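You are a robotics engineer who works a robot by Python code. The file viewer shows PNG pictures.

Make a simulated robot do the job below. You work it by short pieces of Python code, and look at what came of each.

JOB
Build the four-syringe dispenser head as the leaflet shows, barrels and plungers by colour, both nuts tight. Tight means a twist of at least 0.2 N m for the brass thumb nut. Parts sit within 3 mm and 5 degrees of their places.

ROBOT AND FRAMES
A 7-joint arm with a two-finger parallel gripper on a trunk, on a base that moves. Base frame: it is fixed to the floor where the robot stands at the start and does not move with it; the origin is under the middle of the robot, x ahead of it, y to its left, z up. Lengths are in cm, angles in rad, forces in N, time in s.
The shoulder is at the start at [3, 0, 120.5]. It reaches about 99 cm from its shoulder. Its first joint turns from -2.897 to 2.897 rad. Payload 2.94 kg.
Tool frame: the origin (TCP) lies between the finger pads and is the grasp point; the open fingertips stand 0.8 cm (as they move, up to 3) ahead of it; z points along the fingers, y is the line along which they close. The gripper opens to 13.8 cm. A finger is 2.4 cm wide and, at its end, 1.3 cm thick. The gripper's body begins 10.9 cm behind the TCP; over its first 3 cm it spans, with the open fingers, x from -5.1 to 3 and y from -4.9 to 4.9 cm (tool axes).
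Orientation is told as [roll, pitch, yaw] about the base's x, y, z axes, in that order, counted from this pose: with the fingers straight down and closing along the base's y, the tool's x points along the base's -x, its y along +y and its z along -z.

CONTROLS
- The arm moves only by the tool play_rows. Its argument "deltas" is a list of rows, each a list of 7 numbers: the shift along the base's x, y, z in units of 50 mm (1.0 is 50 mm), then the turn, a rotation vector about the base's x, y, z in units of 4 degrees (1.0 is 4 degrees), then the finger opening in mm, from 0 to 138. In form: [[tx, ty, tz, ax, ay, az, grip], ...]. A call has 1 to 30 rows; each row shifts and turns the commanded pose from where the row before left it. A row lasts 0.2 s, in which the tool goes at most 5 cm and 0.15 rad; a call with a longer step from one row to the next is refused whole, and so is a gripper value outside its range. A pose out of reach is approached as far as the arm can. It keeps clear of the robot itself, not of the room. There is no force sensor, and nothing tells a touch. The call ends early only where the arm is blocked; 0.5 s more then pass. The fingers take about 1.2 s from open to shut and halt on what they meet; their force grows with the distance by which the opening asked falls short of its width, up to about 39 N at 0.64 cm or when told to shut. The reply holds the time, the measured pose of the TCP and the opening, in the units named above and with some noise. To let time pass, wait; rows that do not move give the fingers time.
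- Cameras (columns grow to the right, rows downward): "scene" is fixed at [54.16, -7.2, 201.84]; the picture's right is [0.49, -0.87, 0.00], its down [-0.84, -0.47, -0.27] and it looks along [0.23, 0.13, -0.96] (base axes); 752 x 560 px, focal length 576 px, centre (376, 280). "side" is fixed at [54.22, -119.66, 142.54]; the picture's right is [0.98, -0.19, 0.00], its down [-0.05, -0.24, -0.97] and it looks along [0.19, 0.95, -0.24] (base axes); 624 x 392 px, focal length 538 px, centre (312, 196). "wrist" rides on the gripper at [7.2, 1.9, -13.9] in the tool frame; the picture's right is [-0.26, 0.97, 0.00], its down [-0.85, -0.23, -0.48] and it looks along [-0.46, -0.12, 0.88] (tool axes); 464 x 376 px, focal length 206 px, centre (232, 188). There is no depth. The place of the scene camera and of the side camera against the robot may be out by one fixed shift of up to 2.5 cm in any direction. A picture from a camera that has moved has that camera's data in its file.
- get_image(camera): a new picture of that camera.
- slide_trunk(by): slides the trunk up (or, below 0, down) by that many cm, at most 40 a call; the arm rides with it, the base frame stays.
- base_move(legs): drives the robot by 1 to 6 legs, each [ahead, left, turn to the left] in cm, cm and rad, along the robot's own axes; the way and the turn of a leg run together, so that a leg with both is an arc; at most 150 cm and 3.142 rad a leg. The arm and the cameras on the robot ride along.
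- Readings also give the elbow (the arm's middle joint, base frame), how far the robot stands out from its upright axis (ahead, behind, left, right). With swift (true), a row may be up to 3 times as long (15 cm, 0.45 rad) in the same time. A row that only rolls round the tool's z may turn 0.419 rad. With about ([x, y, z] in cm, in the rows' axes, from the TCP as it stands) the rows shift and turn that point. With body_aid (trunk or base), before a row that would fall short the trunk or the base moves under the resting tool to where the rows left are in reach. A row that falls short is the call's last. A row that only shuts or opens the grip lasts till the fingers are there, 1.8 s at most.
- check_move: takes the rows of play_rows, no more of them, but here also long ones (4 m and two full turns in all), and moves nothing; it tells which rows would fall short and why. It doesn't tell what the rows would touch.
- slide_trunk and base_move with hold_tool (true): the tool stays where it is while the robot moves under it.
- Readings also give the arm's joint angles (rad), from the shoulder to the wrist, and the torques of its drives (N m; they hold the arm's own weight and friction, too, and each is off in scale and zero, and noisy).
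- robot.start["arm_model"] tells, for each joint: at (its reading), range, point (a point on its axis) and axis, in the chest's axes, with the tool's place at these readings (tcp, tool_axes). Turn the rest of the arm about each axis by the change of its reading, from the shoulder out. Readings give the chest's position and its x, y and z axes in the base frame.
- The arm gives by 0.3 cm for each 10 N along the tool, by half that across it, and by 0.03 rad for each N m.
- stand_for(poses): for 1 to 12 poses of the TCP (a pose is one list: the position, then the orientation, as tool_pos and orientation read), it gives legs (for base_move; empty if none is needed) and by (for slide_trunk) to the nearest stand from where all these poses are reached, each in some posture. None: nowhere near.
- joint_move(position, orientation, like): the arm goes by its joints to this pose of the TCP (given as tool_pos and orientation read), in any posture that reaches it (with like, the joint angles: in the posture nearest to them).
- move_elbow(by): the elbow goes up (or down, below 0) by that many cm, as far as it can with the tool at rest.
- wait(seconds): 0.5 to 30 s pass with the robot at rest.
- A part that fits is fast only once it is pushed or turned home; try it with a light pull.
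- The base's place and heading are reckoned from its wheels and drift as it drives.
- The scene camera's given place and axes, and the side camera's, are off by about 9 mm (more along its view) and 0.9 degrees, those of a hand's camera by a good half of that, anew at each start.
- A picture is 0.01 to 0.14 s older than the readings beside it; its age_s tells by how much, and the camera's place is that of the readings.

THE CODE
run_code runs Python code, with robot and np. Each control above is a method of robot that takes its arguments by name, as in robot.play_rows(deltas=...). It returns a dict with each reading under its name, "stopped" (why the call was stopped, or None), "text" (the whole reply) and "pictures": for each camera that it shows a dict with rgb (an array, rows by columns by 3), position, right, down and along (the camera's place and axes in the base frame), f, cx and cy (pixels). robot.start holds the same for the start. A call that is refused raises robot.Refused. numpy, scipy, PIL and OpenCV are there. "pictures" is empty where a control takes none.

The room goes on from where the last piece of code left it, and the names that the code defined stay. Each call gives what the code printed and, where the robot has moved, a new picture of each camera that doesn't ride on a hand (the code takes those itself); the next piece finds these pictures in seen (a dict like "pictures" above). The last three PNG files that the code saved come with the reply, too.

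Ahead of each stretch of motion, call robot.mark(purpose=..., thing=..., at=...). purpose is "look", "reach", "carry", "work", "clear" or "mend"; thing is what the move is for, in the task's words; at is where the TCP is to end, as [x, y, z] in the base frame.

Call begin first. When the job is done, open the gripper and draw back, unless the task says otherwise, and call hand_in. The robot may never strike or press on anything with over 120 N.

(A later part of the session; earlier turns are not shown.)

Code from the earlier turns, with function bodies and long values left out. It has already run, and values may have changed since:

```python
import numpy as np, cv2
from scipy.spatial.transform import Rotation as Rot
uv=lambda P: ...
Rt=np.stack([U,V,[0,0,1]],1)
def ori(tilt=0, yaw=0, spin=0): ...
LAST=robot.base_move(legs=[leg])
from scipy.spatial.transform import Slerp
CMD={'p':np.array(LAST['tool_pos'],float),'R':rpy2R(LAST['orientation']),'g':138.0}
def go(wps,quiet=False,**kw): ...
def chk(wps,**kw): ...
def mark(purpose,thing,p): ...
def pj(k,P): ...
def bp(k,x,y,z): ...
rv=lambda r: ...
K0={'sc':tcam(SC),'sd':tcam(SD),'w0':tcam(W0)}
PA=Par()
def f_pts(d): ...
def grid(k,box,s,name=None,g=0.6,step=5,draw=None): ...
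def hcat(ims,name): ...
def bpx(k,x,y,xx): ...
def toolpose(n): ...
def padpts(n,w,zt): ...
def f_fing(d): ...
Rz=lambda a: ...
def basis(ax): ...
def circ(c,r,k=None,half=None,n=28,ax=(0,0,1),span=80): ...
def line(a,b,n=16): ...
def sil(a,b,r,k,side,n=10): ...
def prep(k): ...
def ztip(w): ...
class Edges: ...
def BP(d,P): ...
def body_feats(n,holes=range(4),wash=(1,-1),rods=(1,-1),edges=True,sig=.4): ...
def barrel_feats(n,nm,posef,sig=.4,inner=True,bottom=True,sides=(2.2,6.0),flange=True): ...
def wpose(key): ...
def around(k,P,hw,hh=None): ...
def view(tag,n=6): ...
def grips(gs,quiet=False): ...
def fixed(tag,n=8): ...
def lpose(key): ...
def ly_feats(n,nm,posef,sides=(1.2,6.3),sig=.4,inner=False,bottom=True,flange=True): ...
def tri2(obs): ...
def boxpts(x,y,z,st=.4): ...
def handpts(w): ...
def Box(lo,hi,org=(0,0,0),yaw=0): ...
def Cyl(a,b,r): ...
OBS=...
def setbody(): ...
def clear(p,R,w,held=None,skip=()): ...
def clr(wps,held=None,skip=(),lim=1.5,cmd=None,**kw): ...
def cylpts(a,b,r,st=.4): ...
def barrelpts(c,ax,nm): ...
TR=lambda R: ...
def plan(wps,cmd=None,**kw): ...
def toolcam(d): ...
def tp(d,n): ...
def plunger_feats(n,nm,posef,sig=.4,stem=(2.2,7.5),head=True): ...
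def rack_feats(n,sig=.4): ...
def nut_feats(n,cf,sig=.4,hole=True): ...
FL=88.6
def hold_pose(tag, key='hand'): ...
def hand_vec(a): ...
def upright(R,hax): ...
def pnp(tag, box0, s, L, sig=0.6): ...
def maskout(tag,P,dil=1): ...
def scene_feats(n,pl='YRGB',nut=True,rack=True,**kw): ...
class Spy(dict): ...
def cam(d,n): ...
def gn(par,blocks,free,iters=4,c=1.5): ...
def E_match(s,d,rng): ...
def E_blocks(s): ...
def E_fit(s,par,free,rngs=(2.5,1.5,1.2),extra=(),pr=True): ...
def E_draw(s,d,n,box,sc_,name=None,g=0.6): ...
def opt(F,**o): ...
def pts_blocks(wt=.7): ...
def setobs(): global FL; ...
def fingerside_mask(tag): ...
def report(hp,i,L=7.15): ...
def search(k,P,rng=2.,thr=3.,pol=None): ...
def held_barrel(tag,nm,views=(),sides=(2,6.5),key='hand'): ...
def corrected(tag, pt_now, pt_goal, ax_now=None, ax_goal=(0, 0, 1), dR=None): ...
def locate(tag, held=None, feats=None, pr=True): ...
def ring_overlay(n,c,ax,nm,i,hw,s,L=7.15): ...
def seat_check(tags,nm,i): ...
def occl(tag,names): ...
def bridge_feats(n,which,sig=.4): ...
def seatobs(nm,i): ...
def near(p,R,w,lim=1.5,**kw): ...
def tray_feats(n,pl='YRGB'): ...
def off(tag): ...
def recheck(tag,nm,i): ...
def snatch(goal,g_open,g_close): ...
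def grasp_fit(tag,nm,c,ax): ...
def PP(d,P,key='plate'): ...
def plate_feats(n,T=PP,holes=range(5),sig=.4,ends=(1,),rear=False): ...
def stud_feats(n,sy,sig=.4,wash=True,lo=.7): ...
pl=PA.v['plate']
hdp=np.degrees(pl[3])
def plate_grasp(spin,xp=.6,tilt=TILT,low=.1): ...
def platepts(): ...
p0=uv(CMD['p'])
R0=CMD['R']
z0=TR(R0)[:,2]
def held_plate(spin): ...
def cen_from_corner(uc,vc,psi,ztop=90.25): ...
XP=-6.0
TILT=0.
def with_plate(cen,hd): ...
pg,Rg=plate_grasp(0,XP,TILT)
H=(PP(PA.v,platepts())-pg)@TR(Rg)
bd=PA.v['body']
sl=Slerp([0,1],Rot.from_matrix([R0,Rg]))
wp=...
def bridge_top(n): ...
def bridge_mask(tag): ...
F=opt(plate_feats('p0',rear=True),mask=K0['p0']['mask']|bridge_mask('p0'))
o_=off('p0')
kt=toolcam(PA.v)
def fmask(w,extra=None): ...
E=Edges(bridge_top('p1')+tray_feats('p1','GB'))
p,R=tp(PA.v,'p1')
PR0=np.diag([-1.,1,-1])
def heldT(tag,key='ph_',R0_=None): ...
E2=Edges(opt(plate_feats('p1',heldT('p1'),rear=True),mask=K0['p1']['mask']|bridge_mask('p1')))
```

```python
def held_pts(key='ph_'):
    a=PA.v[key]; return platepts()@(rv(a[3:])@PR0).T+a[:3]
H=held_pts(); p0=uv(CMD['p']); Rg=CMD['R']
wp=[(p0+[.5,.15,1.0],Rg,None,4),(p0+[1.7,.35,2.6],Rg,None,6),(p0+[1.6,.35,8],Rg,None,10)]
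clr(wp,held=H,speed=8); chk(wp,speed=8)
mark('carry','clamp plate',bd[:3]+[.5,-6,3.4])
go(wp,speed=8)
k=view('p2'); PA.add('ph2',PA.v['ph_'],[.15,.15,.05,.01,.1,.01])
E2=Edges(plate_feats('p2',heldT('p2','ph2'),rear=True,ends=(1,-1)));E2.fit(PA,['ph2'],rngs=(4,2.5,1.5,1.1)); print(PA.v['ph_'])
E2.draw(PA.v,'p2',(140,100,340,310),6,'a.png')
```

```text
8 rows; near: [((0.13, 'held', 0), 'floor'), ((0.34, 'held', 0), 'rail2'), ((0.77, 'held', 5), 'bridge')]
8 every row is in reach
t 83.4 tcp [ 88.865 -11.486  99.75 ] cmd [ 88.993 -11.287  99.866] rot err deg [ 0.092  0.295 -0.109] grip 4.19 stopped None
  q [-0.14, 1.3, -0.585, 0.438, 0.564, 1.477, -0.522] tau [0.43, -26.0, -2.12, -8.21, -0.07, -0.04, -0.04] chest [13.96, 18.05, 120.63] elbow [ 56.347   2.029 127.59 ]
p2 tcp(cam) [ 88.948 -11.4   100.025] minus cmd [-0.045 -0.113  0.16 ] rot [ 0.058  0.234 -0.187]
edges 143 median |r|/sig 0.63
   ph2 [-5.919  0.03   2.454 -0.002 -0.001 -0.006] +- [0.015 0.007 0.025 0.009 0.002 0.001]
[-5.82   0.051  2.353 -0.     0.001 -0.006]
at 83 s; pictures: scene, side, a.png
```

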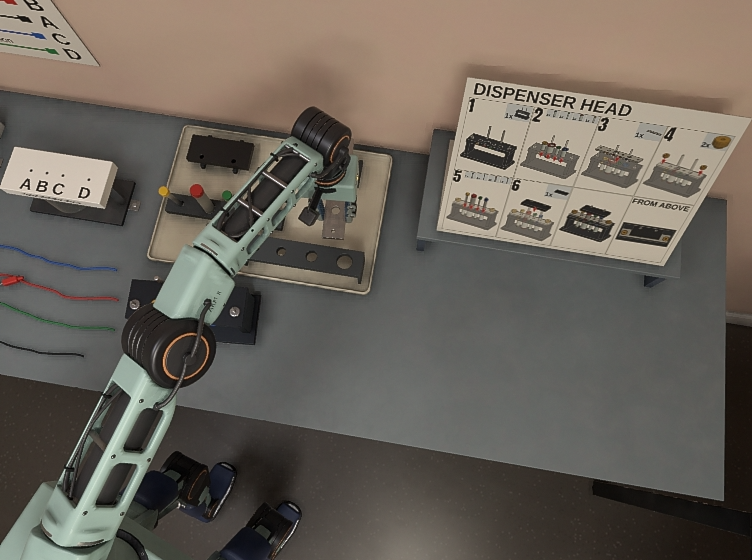

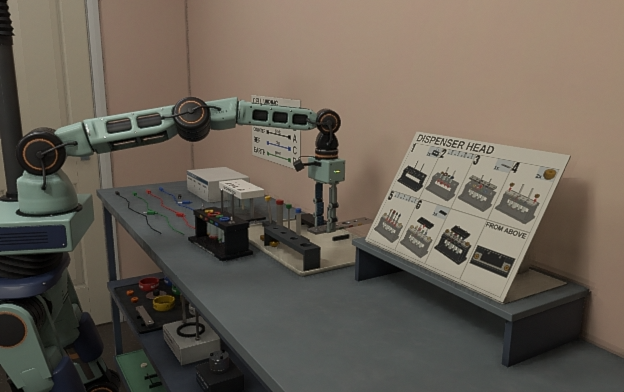

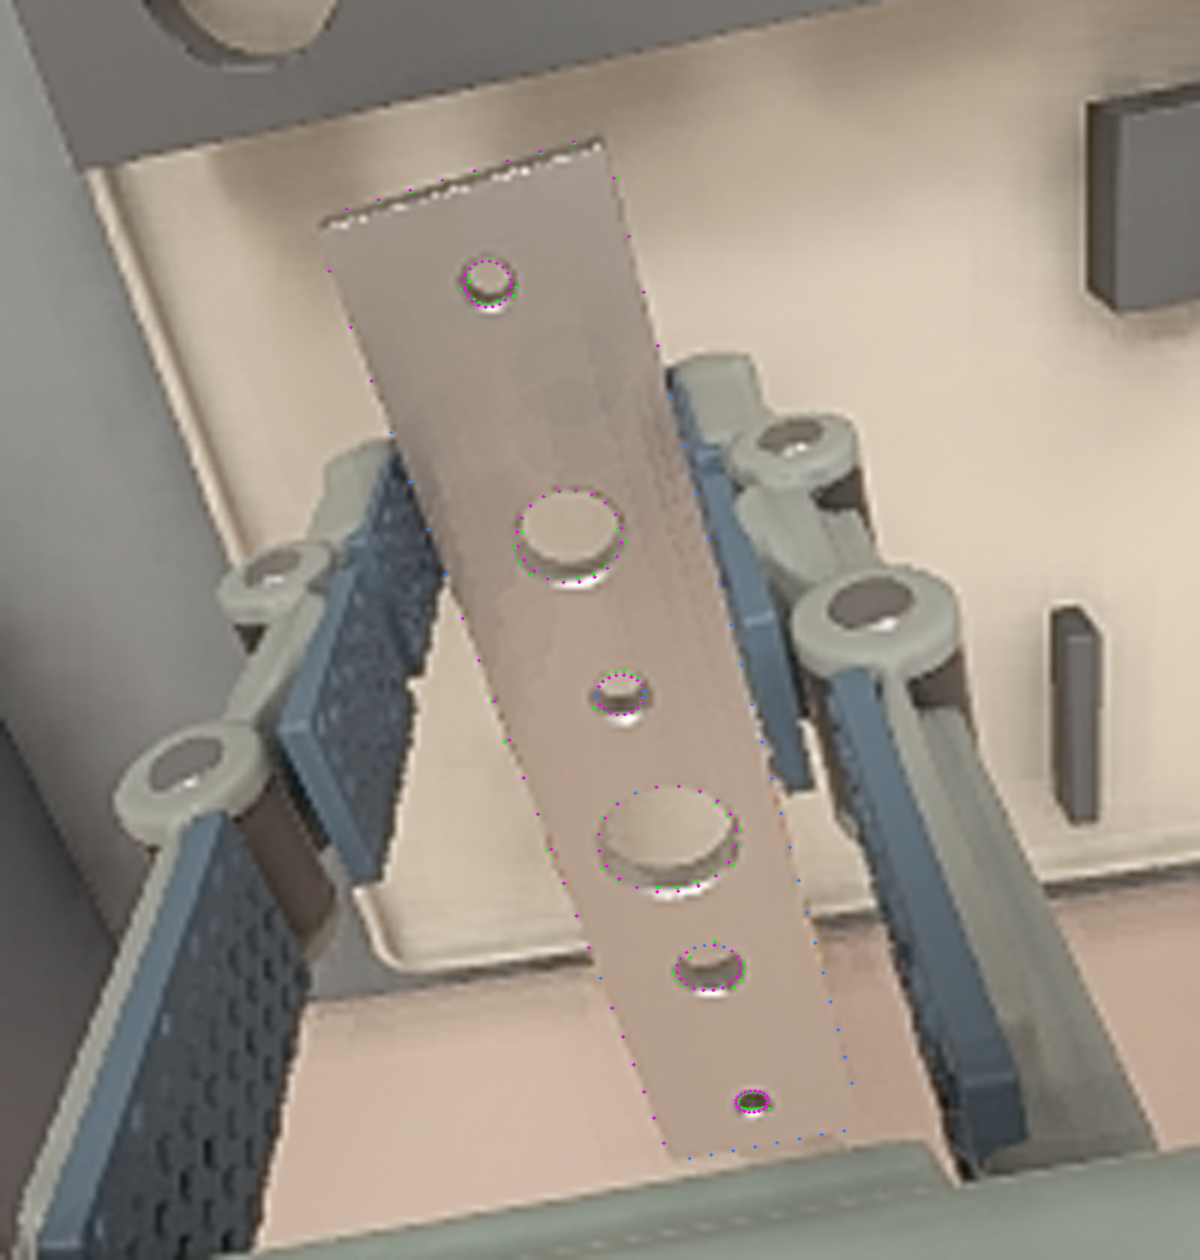

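```python
print('base corner',tri2([('g2',150+938/5,50+932/5),('b2',130+897/5,50+858/5),('sc',115+1168/8,265+240/8),('b4',130+1288/7,90+875/7)]))
print('base corner FR',tri2([('v1',80+205/7,80+440/7),('b2',130+658/5,50+1107/5),('sc',115+1118/8,265+634/8)]))
print('base corner FL',tri2([('v1',80+998/7,80+100/7),('b4',130+220/7,90+527/7),('sc',115+187/8,265+567/8),('g4',150+120/7,100+737/7)]))
print('rim corner',tri2([('b4',130+683/7,90+85/7),('r0',100+965/6,90+100/6),('g4',150+520/7,100+243/7),('y0',41/3,965/3)]))
hcat([grid(cam(PA.v,'sd'),(255,250,330,285),12,g=.7),grid(cam(PA.v,'b4'),(215,85,330,200),6)],'a.png')
ks=cam(PA.v,'sd'); print([ (z,pj(ks,[76.5,-20.2,z])) for z in(88.5,89,89.5,90)])
```

```text
base corner (array([72.81 ,  1.359, 88.936]), [0.3, 1.0, 0.2, 0.8])
base corner FR (array([62.871,  0.36 , 89.389]), [0.4, 0.8, 0.4])
base corner FL (array([60.784, 23.068, 89.588]), [0.2, 0.2, 0.3, 0.3])
rim corner (array([76.755, 25.278, 89.465]), [0.5, 1.7, 0.7, 1.7])
[(88.5, array([302.77 , 275.852])), (89, array([302.778, 274.041])), (89.5, array([302.786, 272.226])), (90, array([302.794, 270.409]))]
at 83 s; pictures: a.png
```

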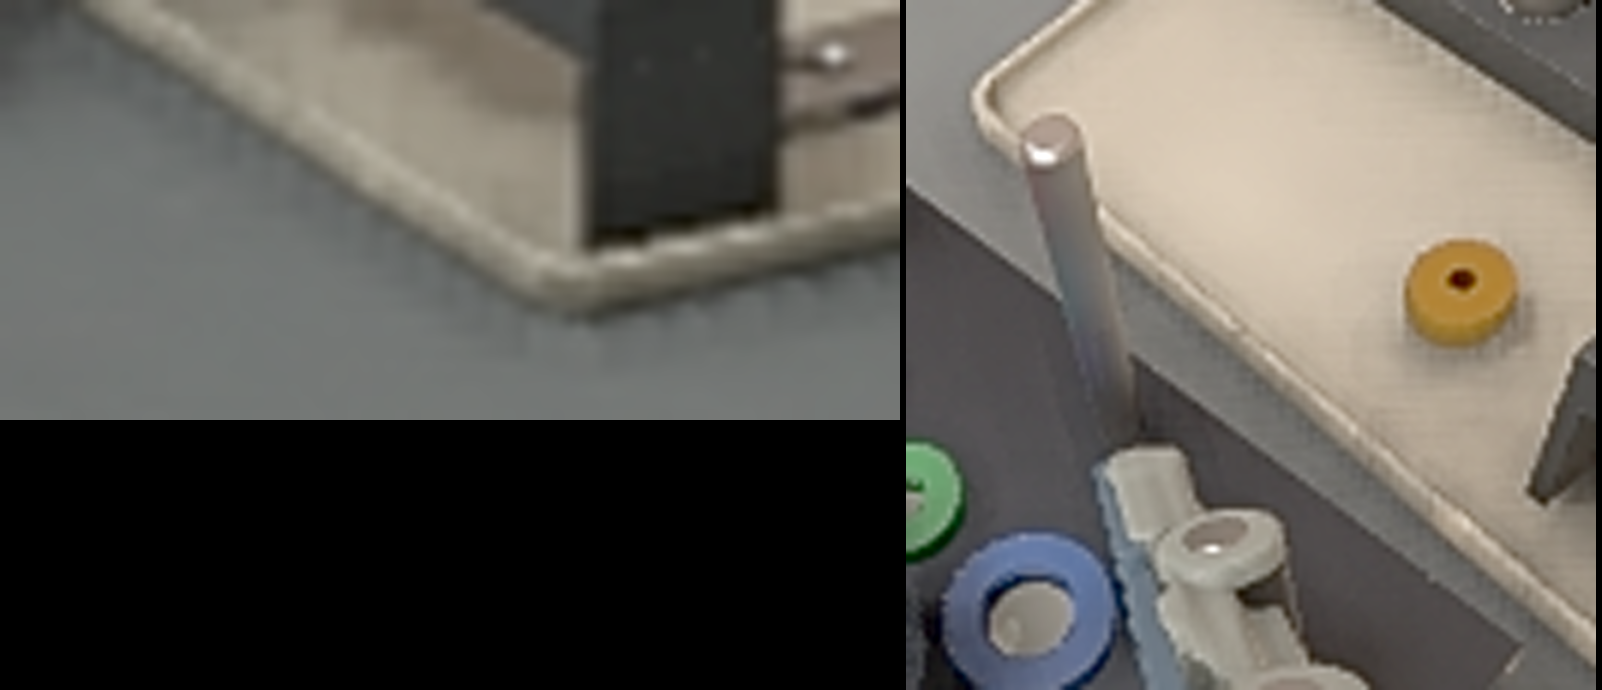

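```python
OBS['base']=Box((-4.4,-11.45,-10),(5.7,11.45,-8.6),PA.v['body'][:3],PA.v['body'][3]); OBS['rimF']=Box((76.3,-20.5,88),(77,25.5,89.55))
OBS['nut2']=Cyl((80.85,4.02,88),(80.85,4.02,90.37),1.24)
PA.add('ph_',[-5.85,0.04,2.39,0,0,-.006],[.05,.03,.04,.006,.002,.003]); H=held_pts()
def tool_for(Ppl,Pw,Rw,key='ph_',R0_=None):
    # tool pose that puts the held part's own point Ppl at Pw with its axes at Rw (table frame)
    a=PA.v[key]; Rh=rv(a[3:])@(PR0 if R0_ is None else R0_); R=Rw@Rh.T; return np.asarray(Pw,float)-R@(Rh@np.asarray(Ppl,float)+a[:3]),Rt@R
PSI=24.5; Rw=Rz(np.radians(PSI))@rv([0,np.radians(2),0]); COR=[10.65,2.11,-.6]
oP=np.array([-.08,-.1,.17])
def cor(u,v,z,R=None):
    p,R_=tool_for(COR,[u,v,z],Rw if R is None else R); return p-oP,R_
pA,Rp=cor(75.9,.8,96.2); pB,_=cor(75.8,1.7,91.0); pC,_=cor(78.6,4.05,89.85)
sl=Slerp([0,1],Rot.from_matrix([CMD['R'],Rp])); p0=uv(CMD['p'])
wp=[((p0+pA)/2+[0,-1,1.2],sl(.4).as_matrix(),None),(pA,Rp,None),(pB,Rp,None,9),(pC,Rp,None,4)]
clr(wp,held=H,speed=16,lim=2); chk(wp+[(cor(83.7,4.3,89.7)[0],Rp,None)],speed=16)
print(near(pC+oP,TR(Rp),4.2,held=H))
```

```text
19 rows; near: [((0.2, 'held', 18), 'rimF'), ((0.39, 'held', 18), 'base'), ((0.61, 'held', 10), 'bridge'), ((0.66, 'held', 18), 'nut2'), ((0.7, 'held', 18), 'body'), ((0.8, 'held', 18), 'floor'), ((1.15, 'held', 18), 'legL')]
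20 every row is in reach
[(0.36, 'held', 'rimF'), (0.56, 'held', 'base'), (0.74, 'held', 'body'), (0.78, 'held', 'nut2'), (0.97, 'held', 'floor'), (1.25, 'held', 'legL')]
at 83 s; pictures: scene, side
```

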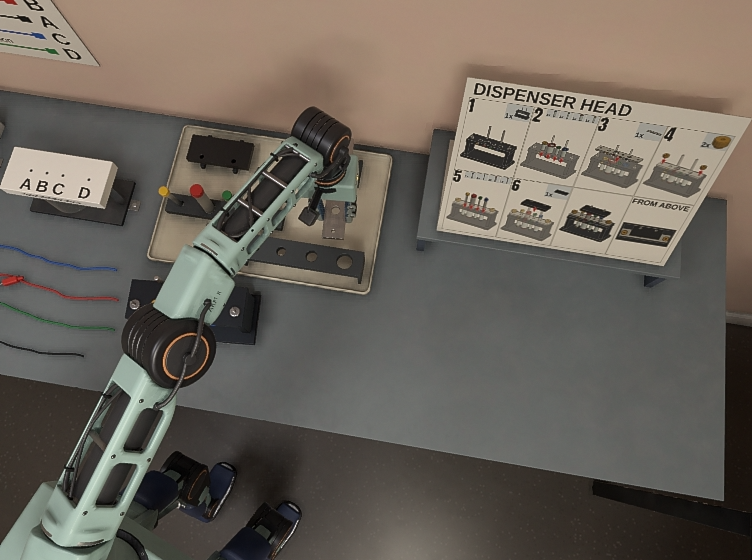

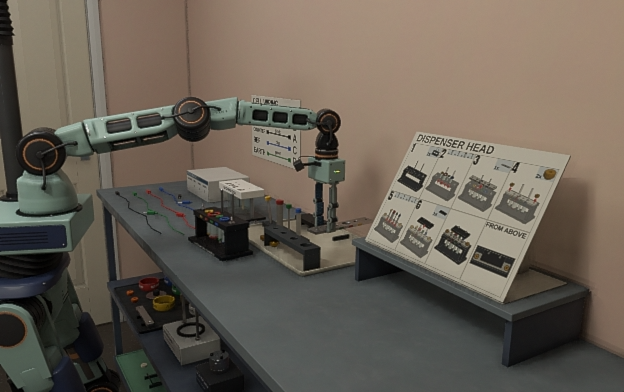

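```python
pA,Rp=cor(74.8,.2,96.6); pB,_=cor(74.9,1.3,91.3); pC,_=cor(78.6,4.0,89.95)
wp=[((p0+pA)/2+[0,-1,1.2],sl(.4).as_matrix(),None),(pA,Rp,None),(pB,Rp,None,9),(pC,Rp,None,4)]
clr(wp,held=H,speed=16,lim=2)
mark('work','second thumb nut',cor(83.7,4.3,89.7)[0])
go(wp,speed=16)
k=view('p3'); fixed('p3')
E=locate('p3',H,feats=body_feats('p3',holes=(),wash=())+stud_feats('p3',-1)+bridge_top('p3')+bridge_feats('p3',['fb','lo','li'])+nut_feats('p3',lambda d:d['nut1p']))
T=heldT('p3'); print('corner',T(PA.v,COR),'right',T(PA.v,[10.65,-2.11,-.6]),'rear',T(PA.v,[-10.65,2.11,-.6]),off('p3'))
E.draw(PA.v,'p3',(120,60,464,330),4,'a.png'); kk=cam(PA.v,'sd_p3'); ks=cam(PA.v,'sc_p3')
hcat([grid(kk,(215,205,305,275),9),grid(ks,(200,225,290,305),8)],'b.png')
```

```text
20 rows; near: [((0.29, 'held', 19), 'rimF'), ((0.49, 'held', 18), 'base'), ((0.68, 'held', 19), 'nut2'), ((0.73, 'held', 19), 'body'), ((0.9, 'held', 18), 'floor'), ((1.2, 'held', 19), 'legL'), ((1.59, 'held', 11), 'bridge')]
t 87.7 tcp [64.467 -4.664 93.1  ] cmd [64.647 -4.62  93.344] rot err deg [-0.155  0.376 -0.051] grip 4.19 stopped None
  q [-0.45, 0.705, -0.555, 1.936, 0.524, 0.679, -1.19] tau [0.19, -17.5, -3.09, -6.01, -0.01, -0.13, -0.22] chest [14.04, 18.06, 120.66] elbow [ 47.695  11.789 146.2  ]
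p3 tcp(cam) [64.588 -4.754 93.45 ] minus cmd [-0.058 -0.135  0.106] rot [-0.145  0.195  0.027]
edges 20 median |r|/sig 0.39
   e_p3 [-0.157  0.01  -0.035 -0.    -0.     0.001] +- [0.039 0.054 0.053 0.001 0.002 0.002]
corner [78.441  3.989 89.782] right [80.197  0.152 89.787] rear [59.086 -4.864 90.613] [-0.215 -0.121  0.072]
at 88 s; pictures: scene, side, a.png, b.png
```

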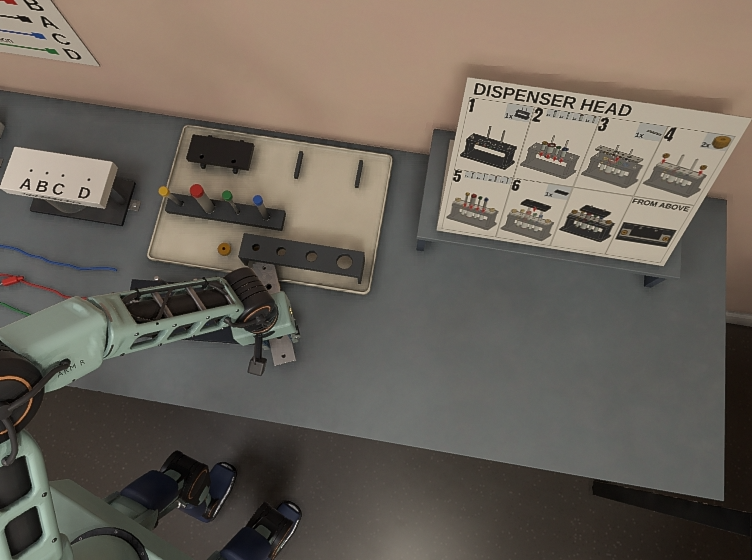

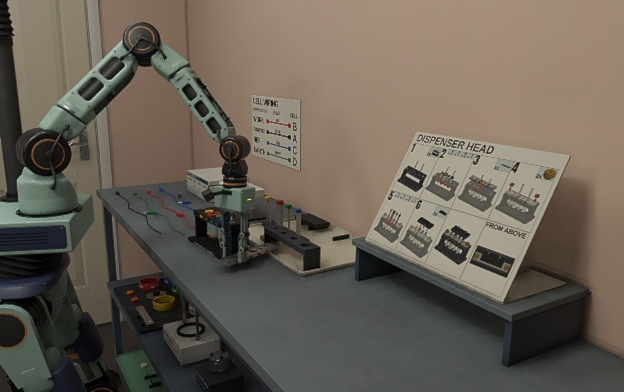

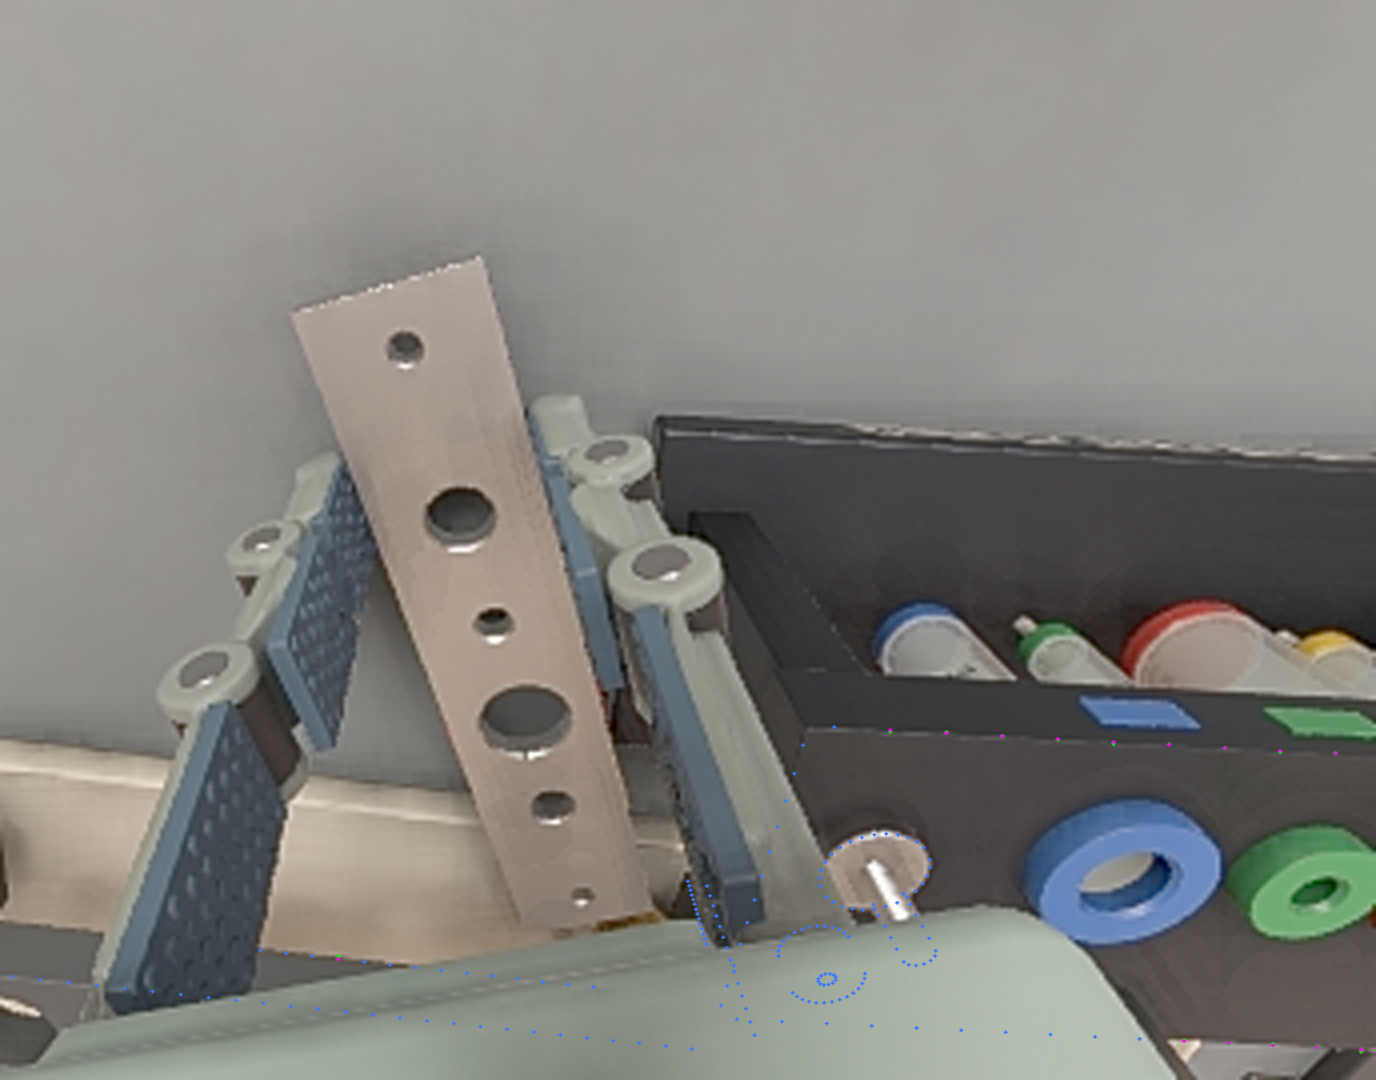

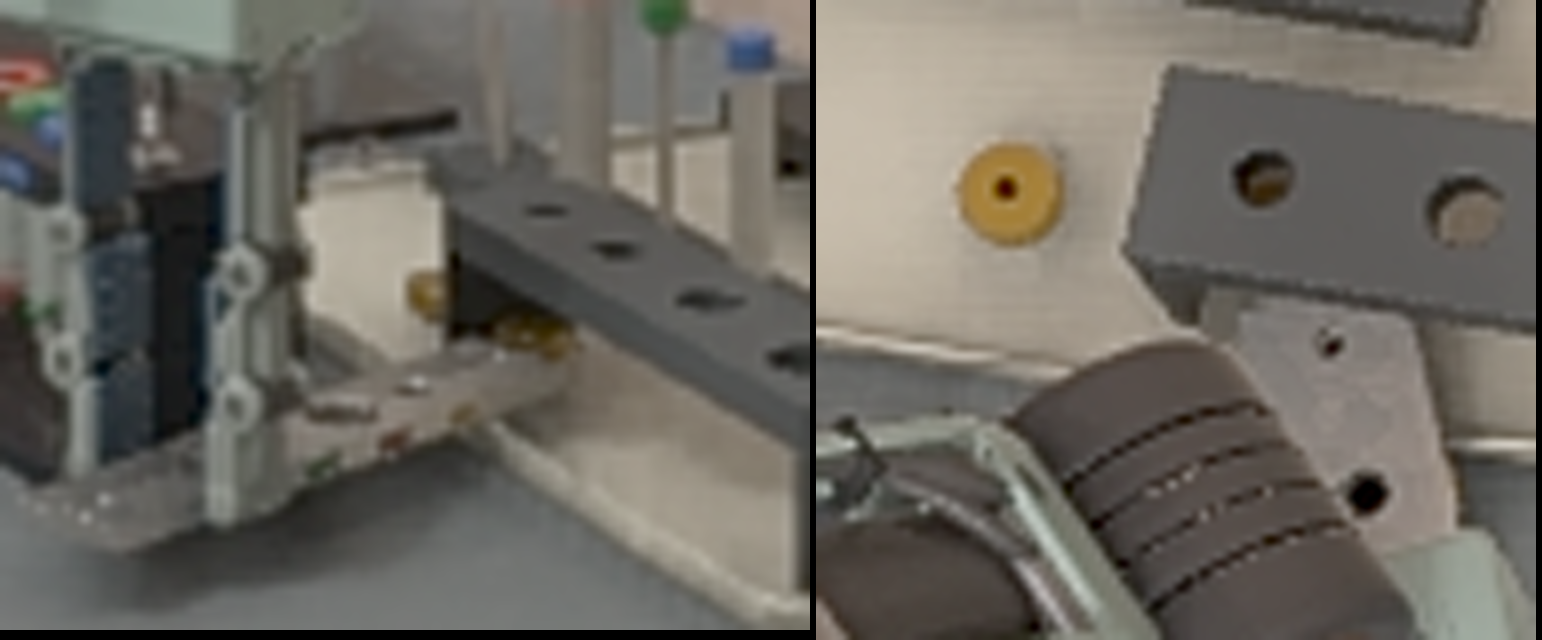

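```python
for nm,i in zip('YRGB',range(4)): PA.add('s'+nm,np.r_[BP(PA.v,[0,PA.v['hy'][i],.45]),0,0],[.06,.06,.05,.002,.002])
def flange_feats(n,which='YRGB'): return sum([barrel_feats(n,nm,wpose('s'+nm),sides=None,bottom=False,inner=False) for nm in which],[])
E=Edges(flange_feats('b4')+flange_feats('y4','YG')+flange_feats('sc_p0','B')+flange_feats('sc_p2','') if False else flange_feats('b4')+flange_feats('y4','YG')+flange_feats('g4','G')+flange_feats('r6','R')+flange_feats('y3','G')+flange_feats('b2','Y')+flange_feats('sc_b4','YRG')); E.fit(PA,['sY','sR','sG','sB'],pr=False)
for nm,i in zip('YRGB',range(4)): print(nm,PA.v['s'+nm][:3]-BP(PA.v,[0,PA.v['hy'][i],0]))
def loc_push(t): return locate(t,H,feats=body_feats(t,holes=(),wash=(),rods=())+flange_feats(t,'RGB')+bridge_top(t)+stud_feats(t,-1))
E=loc_push('p3'); c0=heldT('p3')(PA.v,COR); print('corner',c0)
p0=uv(CMD['p']); tau0=np.array(LAST['joint torques'])
go([(p0+np.array([79.25,4.42,89.74])-c0,None,None),(p0+np.array([80.9,4.42,89.72])-c0,None,None)],speed=2.5)
k=view('p4'); fixed('p4'); E=loc_push('p4'); print('corner',heldT('p4')(PA.v,COR), np.array(LAST['joint torques'])-tau0)
PA.add('ph2',PA.v['ph_'],[.15,.15,.05,.01,.1,.02]);E2=Edges(plate_feats('p4',heldT('p4','ph2'),rear=True,ends=(-1,)));E2.fit(PA,['ph2'],rngs=(3,1.5,1.1))
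E.draw(PA.v,'p4',(120,60,464,330),4,'a.png'); kk=cam(PA.v,'sd_p4'); ks=cam(PA.v,'sc_p4')
hcat([grid(kk,(215,205,305,275),9),grid(ks,(200,215,290,295),8)],'b.png')
```

```text
Y [0.035 0.036 0.497]
R [-0.019  0.072  0.496]
G [0.021 0.049 0.502]
B [0.042 0.104 0.436]
edges 76 median |r|/sig 0.93
   e_p3 [-0.077  0.172 -0.091 -0.001  0.    -0.001] +- [0.033 0.039 0.043 0.001 0.002 0.002]
corner [78.53   4.097 89.708]
t 89.6 tcp [66.85  -4.404 93.07 ] cmd [67.017 -4.296 93.356] rot err deg [-0.218  0.096 -0.045] grip 4.19 stopped None
  q [-0.463, 0.745, -0.564, 1.854, 0.534, 0.726, -1.166] tau [-0.1, -18.25, -3.56, -6.23, 0.02, -0.2, -0.19] chest [14.05, 18.06, 120.65] elbow [ 48.716  12.343 144.85 ]
p4 tcp(cam) [67.091 -4.36  93.508] minus cmd [ 0.074 -0.064  0.152] rot [-0.165  0.047  0.018]
edges 98 median |r|/sig 0.78
   e_p4 [-0.161 -0.076 -0.001  0.    -0.001 -0.   ] +- [0.026 0.022 0.034 0.001 0.001 0.001]
corner [80.972  4.274 89.922] [-0.29 -0.75 -0.47 -0.22  0.03 -0.07  0.03]
edges 145 median |r|/sig 0.7
   ph2 [-5.913  0.034  2.451  0.005 -0.006 -0.007] +- [0.016 0.007 0.025 0.009 0.002 0.001]
at 90 s; pictures: scene, side, a.png, b.png
```

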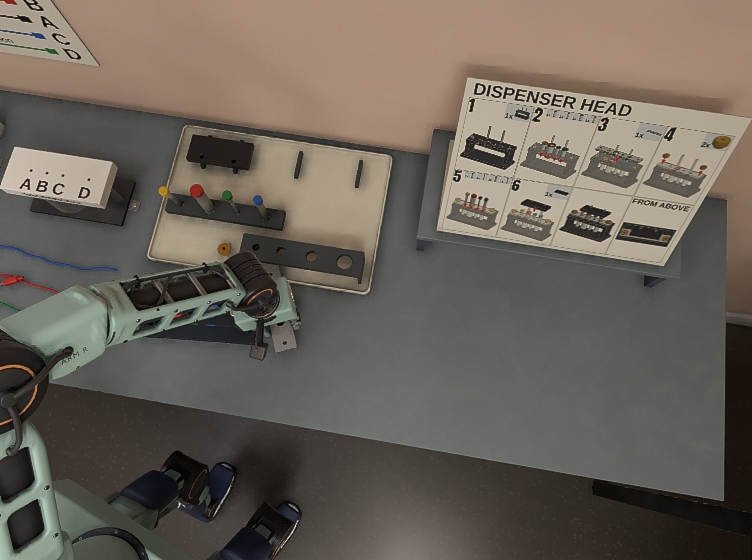

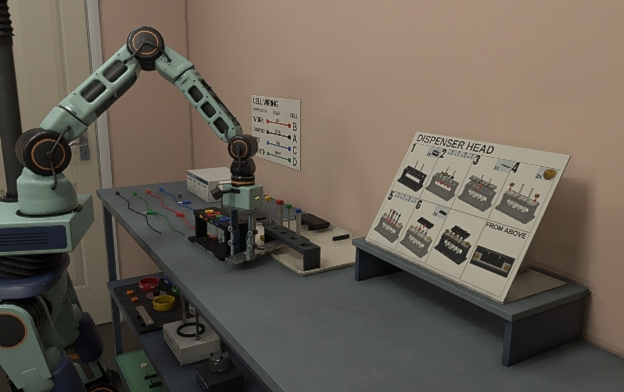

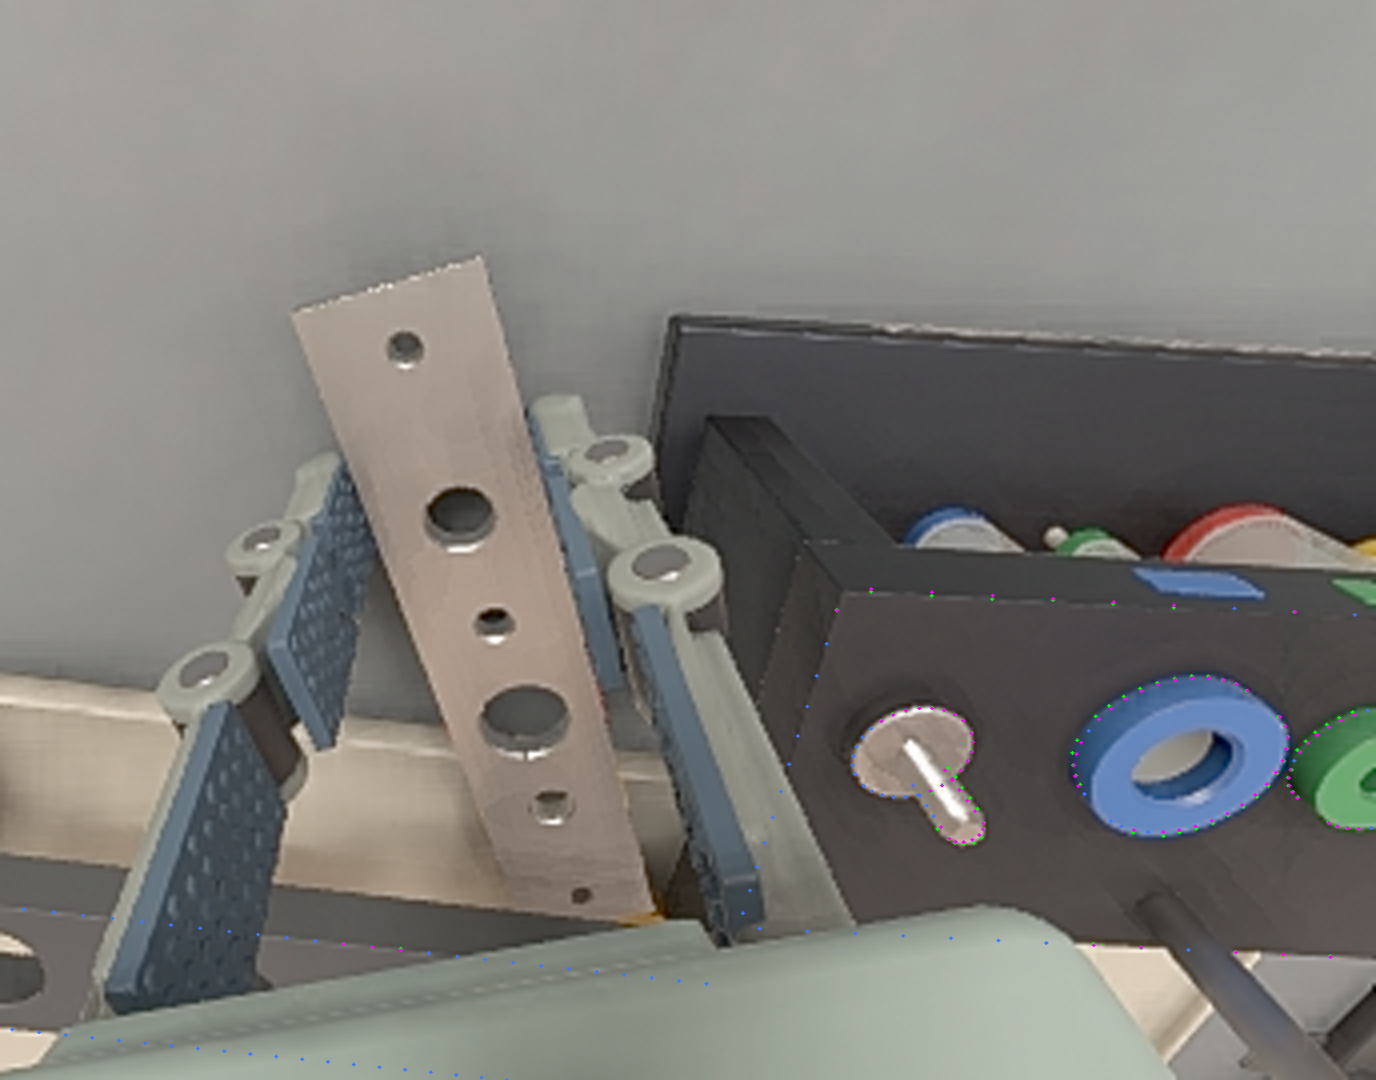

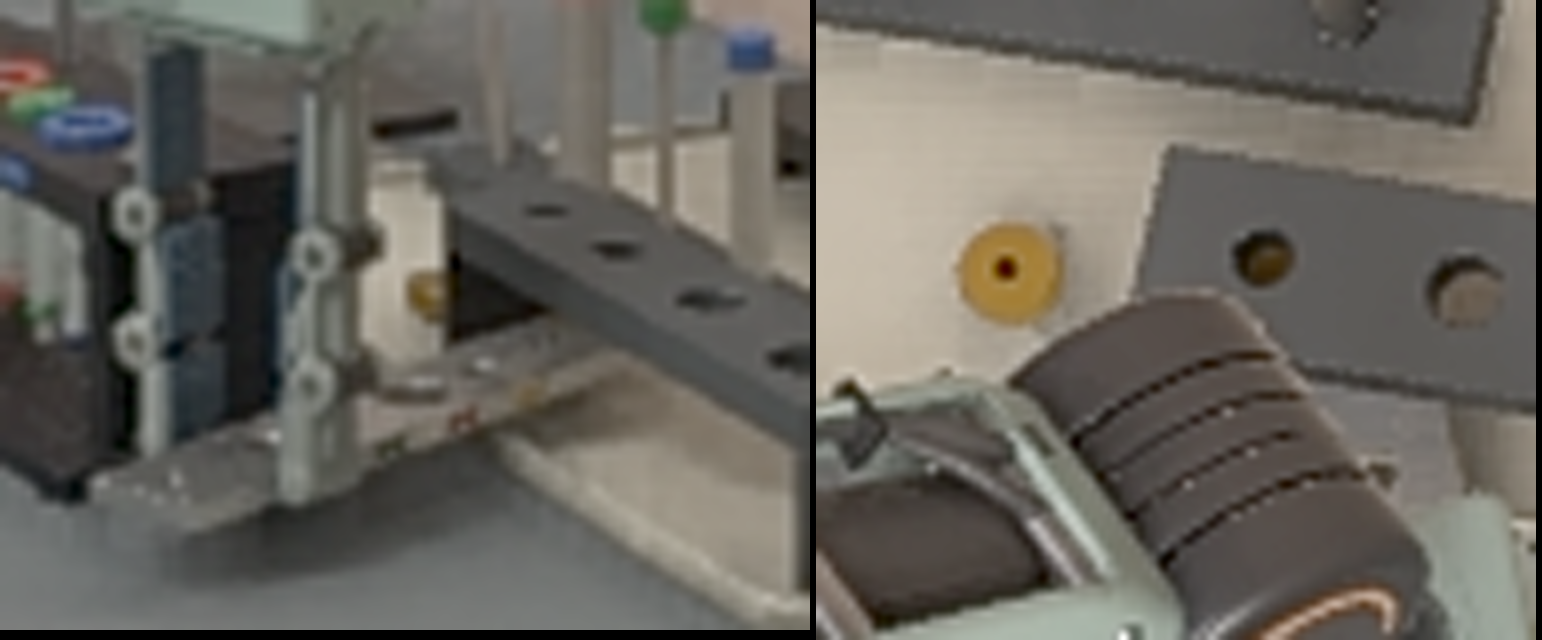

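```python
c0=heldT('p4')(PA.v,COR); p0=uv(CMD['p']); tau0=np.array(LAST['joint torques'])
wp=[(p0+np.array([82.3,4.5,89.8])-c0,None,None),(p0+np.array([83.6,4.72,89.78])-c0,None,None)]
print(near(wp[1][0]+off('p4'),tp(PA.v,'p4')[1],4.2,held=H,skip=('nut2',)))
go(wp,speed=2.5)
k=view('p5'); fixed('p5'); E=loc_push('p5'); print('corner',heldT('p5')(PA.v,COR), np.array(LAST['joint torques'])-tau0)
kk=cam(PA.v,'sd_p5'); ks=cam(PA.v,'sc_p5')
hcat([grid(kk,(215,205,305,275),9),grid(ks,(215,200,295,280),10)],'b.png')
```

```text
[(0.49, 'f+', 'body'), (0.49, 'held', 'rimF'), (0.66, 'held', 'legL'), (0.9, 'held', 'floor'), (1.46, 'held', 'prack'), (1.47, 'held', 'base')]
t 91.5 tcp [69.472 -3.954 93.1  ] cmd [69.645 -3.851 93.214] rot err deg [-0.218  0.096 -0.045] grip 4.19 stopped None
  q [-0.466, 0.791, -0.555, 1.765, 0.529, 0.768, -1.122] tau [0.1, -18.61, -3.48, -6.51, 0.02, -0.11, -0.19] chest [14.04, 18.06, 120.65] elbow [ 49.733  12.42  144.02 ]
p5 tcp(cam) [69.524 -3.968 93.344] minus cmd [-0.121 -0.117  0.131] rot [-0.144  0.076  0.004]
edges 99 median |r|/sig 0.48
   e_p5 [-0.041 -0.003 -0.018 -0.001 -0.002 -0.   ] +- [0.021 0.019 0.03  0.001 0.001 0.001]
corner [83.541  4.711 89.741] [ 0.2  -0.36  0.08 -0.28  0.    0.09  0.  ]
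at 92 s; pictures: scene, side, b.png
```

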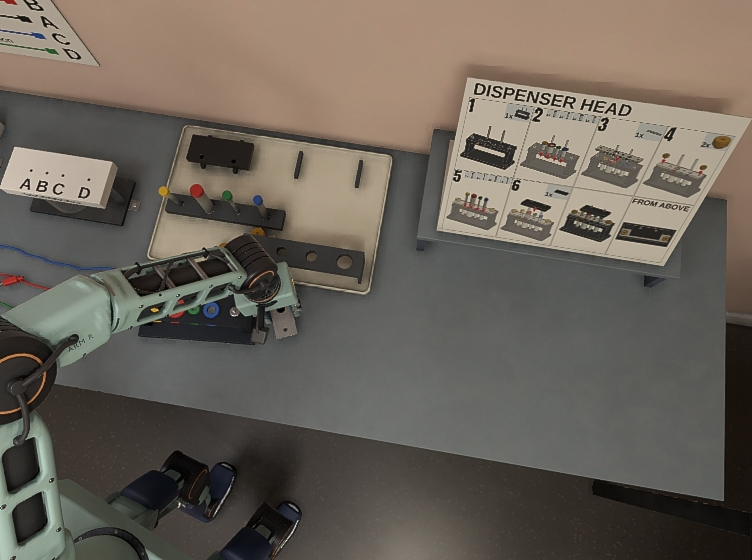

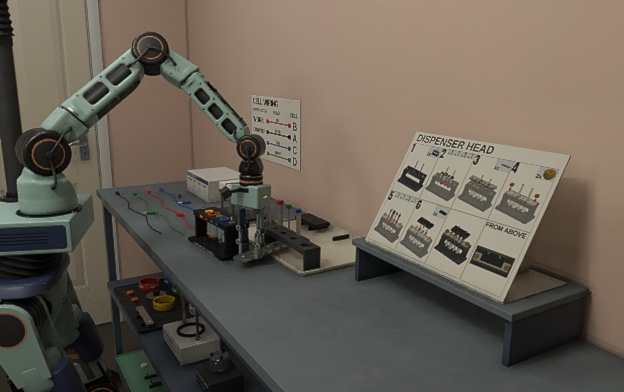

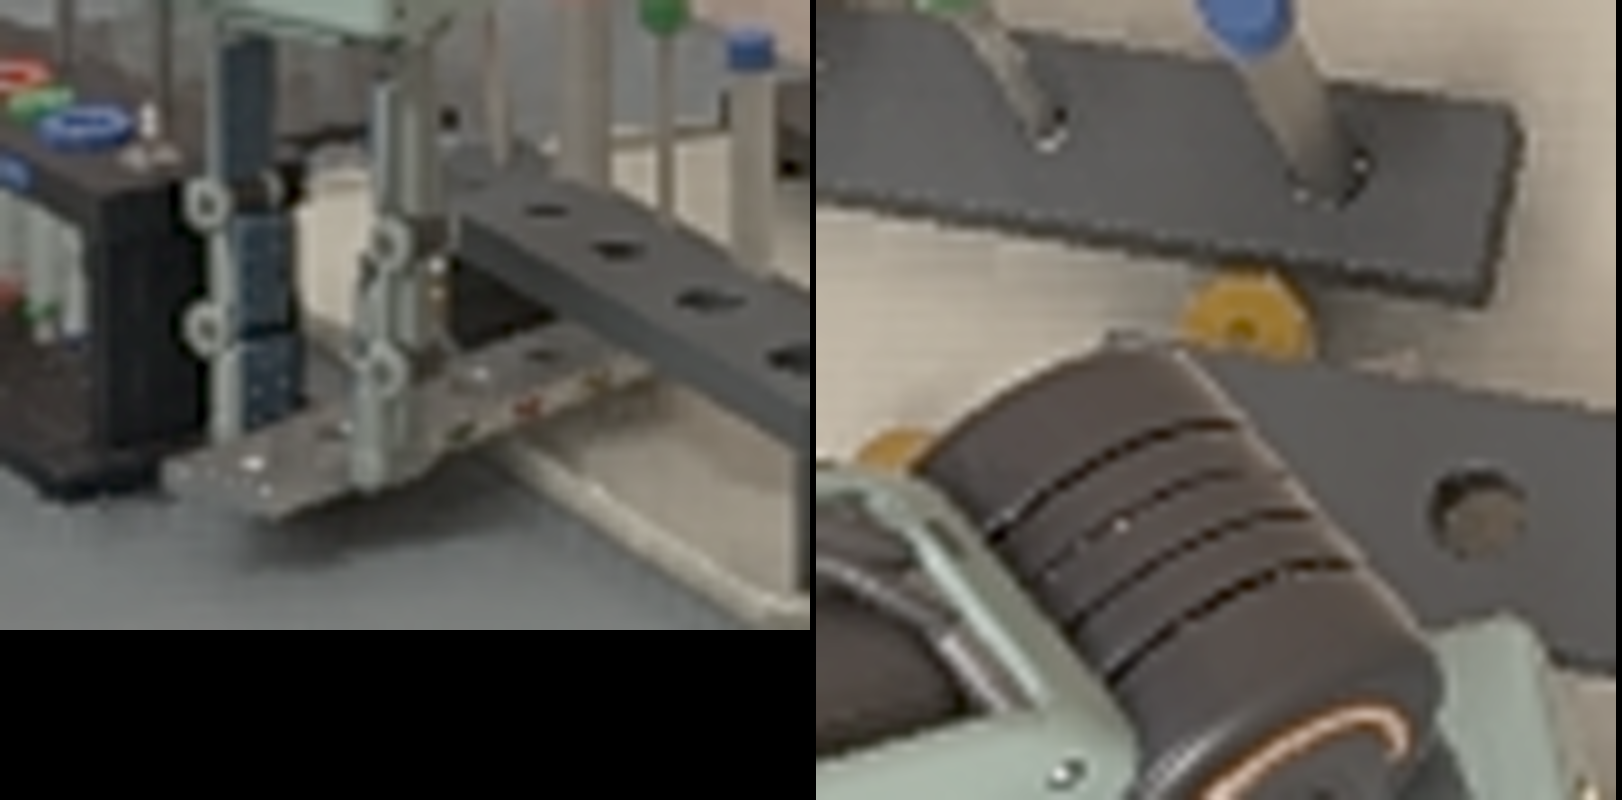

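```python
ks=cam(PA.v,'sc_p5'); n2=bp(ks,257.5,233,90.37); print(n2, bp(cam(PA.v,'sc'),140+670/8,115+1069/8,90.37),PA.v['nut1p'])
PA.add('nut2p',n2,[.3,.3,.02]); E=Edges([('sc_p5',lambda d,k:circ(d['nut2p'],d['nutd'][0],k,'far',28),.4),('sc_p5',lambda d,k:circ(d['nut2p'],d['nutd'][2],n=12),.4)]);E.fit(PA,['nut2p'],rngs=(1.5,1.1))
hcat([E.draw(PA.v,'sc_p5',(243,218,273,248),20),grid(cam(PA.v,'sc_p3'),(209,234,239,264),20)],'a.png')
n2=PA.v['nut2p']; OBS['nut2']=Cyl(n2-[0,0,2],n2,1.24)
for du in(0,.1,.2): print(near(np.array([n2[0]+du,n2[1],92.3]),TR(ori(0)),3.3,skip=('nut2',)))
```

```text
[85.143  4.49  90.37 ] [80.757 10.509 90.37 ] [80.763 10.497 90.372]
edges 26 median |r|/sig 0.61
   nut2p [85.136  4.434 90.37 ] +- [0.027 0.025 0.02 ]
[(0.38, 'f-', 'bridge'), (0.49, 'f+', 'prack'), (0.52, 'f+', 'floor'), (0.65, 'f+', 'legL'), (1.41, 'f+', 'plG')]
[(0.39, 'f+', 'prack'), (0.48, 'f-', 'bridge'), (0.52, 'f+', 'floor'), (0.73, 'f+', 'legL'), (1.31, 'f+', 'plG'), (1.49, 'f-', 'plB')]
[(0.29, 'f+', 'prack'), (0.52, 'f+', 'floor'), (0.58, 'f-', 'bridge'), (0.8, 'f+', 'legL'), (1.22, 'f+', 'plG'), (1.41, 'f-', 'plB')]
at 92 s; pictures: a.png
```

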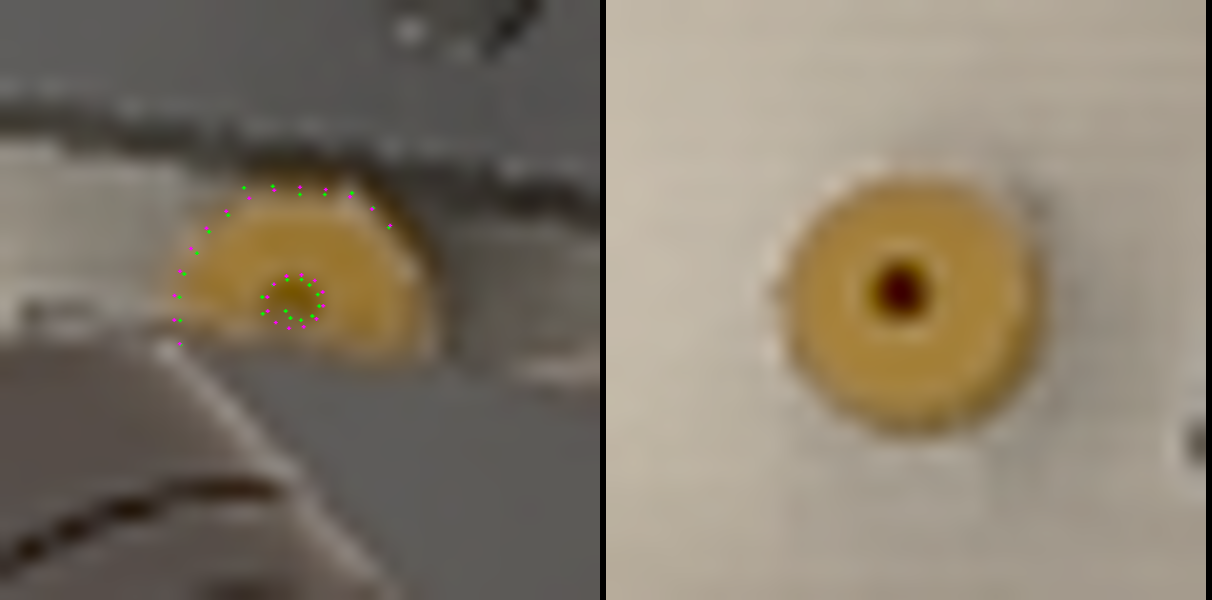

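```python
PA.add('ph_',[-5.88,0.035,2.42,0,-.002,-.0065],[.05,.03,.04,.006,.003,.002]); H=held_pts()
p0=uv(CMD['p']); R0=CMD['R']; ax_=np.array([np.cos(np.radians(PSI)),np.sin(np.radians(PSI)),0]); bd=PA.v['body']
Rw=Rz(bd[3]+np.pi/2); pf,Rf=tool_for([0,0,-.6],BP(PA.v,[.03,0,2.55]),Rw); pf=pf-np.array([-.08,-.08,.15])
sl=Slerp([0,1],Rot.from_matrix([R0,Rf]))
wp=[(p0-4*ax_+[0,-.4,.25],R0,None,7),(p0-9.6*ax_+[0,-1.2,1.6],R0,None,10),(p0-10*ax_+[0,-1.2,9],R0,None),([62,-4,111],sl(.18).as_matrix(),None),(pf+[-1,-.6,7.5],sl(.97).as_matrix(),None),(pf,Rf,None,8)]
clr(wp,held=H,speed=16,wspeed=.7,lim=2.5,skip=('nut2',)); chk(wp,speed=16,wspeed=.7)
```

```text
26 rows; near: [((0.33, 'held', 0), 'rimF'), ((0.5, 'held', 25), 'studL'), ((0.5, 'held', 25), 'studR'), ((0.56, 'held', 0), 'legL'), ((0.57, 'f-', 25), 'rodR'), ((0.76, 'held', 0), 'floor'), ((0.83, 'f+', 0), 'body'), ((0.99, 'held', 25), 'rodL'), ((1.32, 'held', 0), 'base'), ((1.53, 'held', 0), 'prack'), ((1.74, 'held', 7), 'bridge'), ((1.92, 'held', 25), 'flB'), ((1.92, 'held', 25), 'flG'), ((1.92, 'held', 25), 'flR'), ((1.92, 'held', 25), 'flY')]
26 every row is in reach
at 92 s; pictures: scene, side
```

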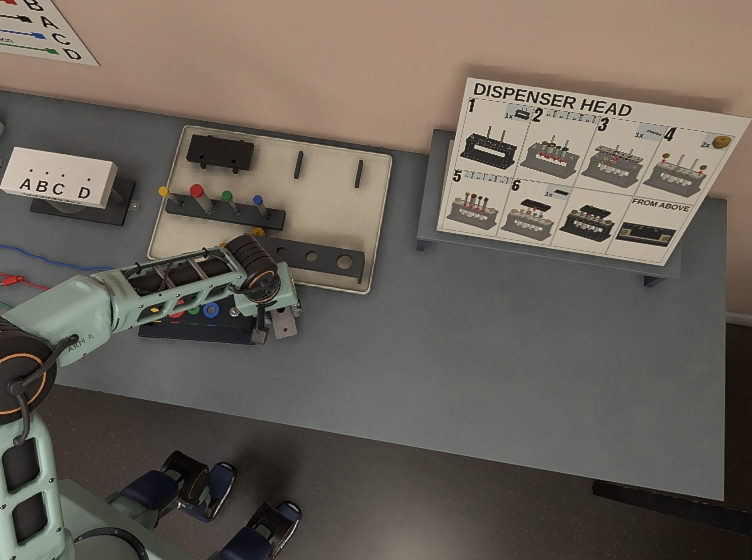

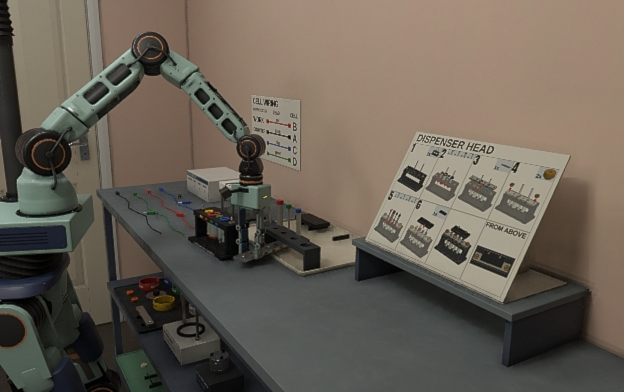

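```python
wp[4]=(pf+[-1,-.6,7.5],Rf,None)
mark('carry','clamp plate',pf-[0,0,2.1])
go(wp,speed=16,wspeed=.7)
k=view('p6'); fixed('p6')
def loc_body(t,held,**kw):
    return locate(t,held,feats=body_feats(t,holes=(),wash=())+tray_feats(t,'RGB')+nut_feats(t,lambda d:d['nut1p'])+bridge_top(t),**kw)
E=loc_body('p6',H)
PA.add('ph2',PA.v['ph_'],[.05,.03,.04,.006,.01,.005]);E2=Edges(plate_feats('p6',heldT('p6','ph2'),rear=True,ends=(-1,)));E2.fit(PA,['ph2'],rngs=(2,1.5,1.1))
def plate_report(t,key='ph_'):
    T=heldT(t,key); d=PA.v
    for sx,kk in((1,'studLp'),(-1,'studRp')): print(kk,'hole(bottom) - stud top',T(d,[sx*9.19,0,-.6])-BP(d,np.r_[d[kk],2.0]))
    print('normal',T(d,[0,0,1])-T(d,[0,0,0]))
plate_report('p6');plate_report('p6','ph2')
E.f+=E2.f;E.m+=E2.m;E.draw(PA.v,'p6',(60,60,400,330),4,'a.png')
hcat([grid(cam(PA.v,'sd_p6'),(185,180,265,250),9),grid(cam(PA.v,'sc_p6'),(110,265,270,345),5)],'b.png')
```

```text
t 97.2 tcp [ 66.619   6.067 103.25 ] cmd [ 66.818   6.383 103.544] rot err deg [ 0.1    0.181 -0.121] grip 4.19 stopped None
  q [-0.592, 0.436, -0.428, 1.934, 0.239, 0.824, -1.965] tau [0.25, -15.33, -1.51, -7.61, 0.09, 0.03, -0.18] chest [14.04, 18.07, 120.66] elbow [ 40.035  14.398 152.   ]
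p6 tcp(cam) [ 66.912   6.343 103.549] minus cmd [ 0.095 -0.039  0.006] rot [ 0.159  0.128 -0.215]
edges 317 median |r|/sig 0.24
   e_p6 [-0.104 -0.084 -0.032  0.     0.001 -0.   ] +- [0.018 0.022 0.026 0.001 0.001 0.   ]
edges 152 median |r|/sig 0.52
   ph2 [-5.898  0.048  2.422  0.001  0.001 -0.005] +- [0.013 0.006 0.022 0.006 0.002 0.001]
studLp hole(bottom) - stud top [ 0.097 -0.033  0.425]
studRp hole(bottom) - stud top [ 0.039 -0.027  0.364]
normal [ 0.003 -0.003  1.   ]
studLp hole(bottom) - stud top [ 0.093 -0.017  0.395]
studRp hole(bottom) - stud top [ 0.015 -0.012  0.39 ]
normal [ 0.002 -0.     1.   ]
at 97 s; pictures: scene, side, a.png, b.png
```

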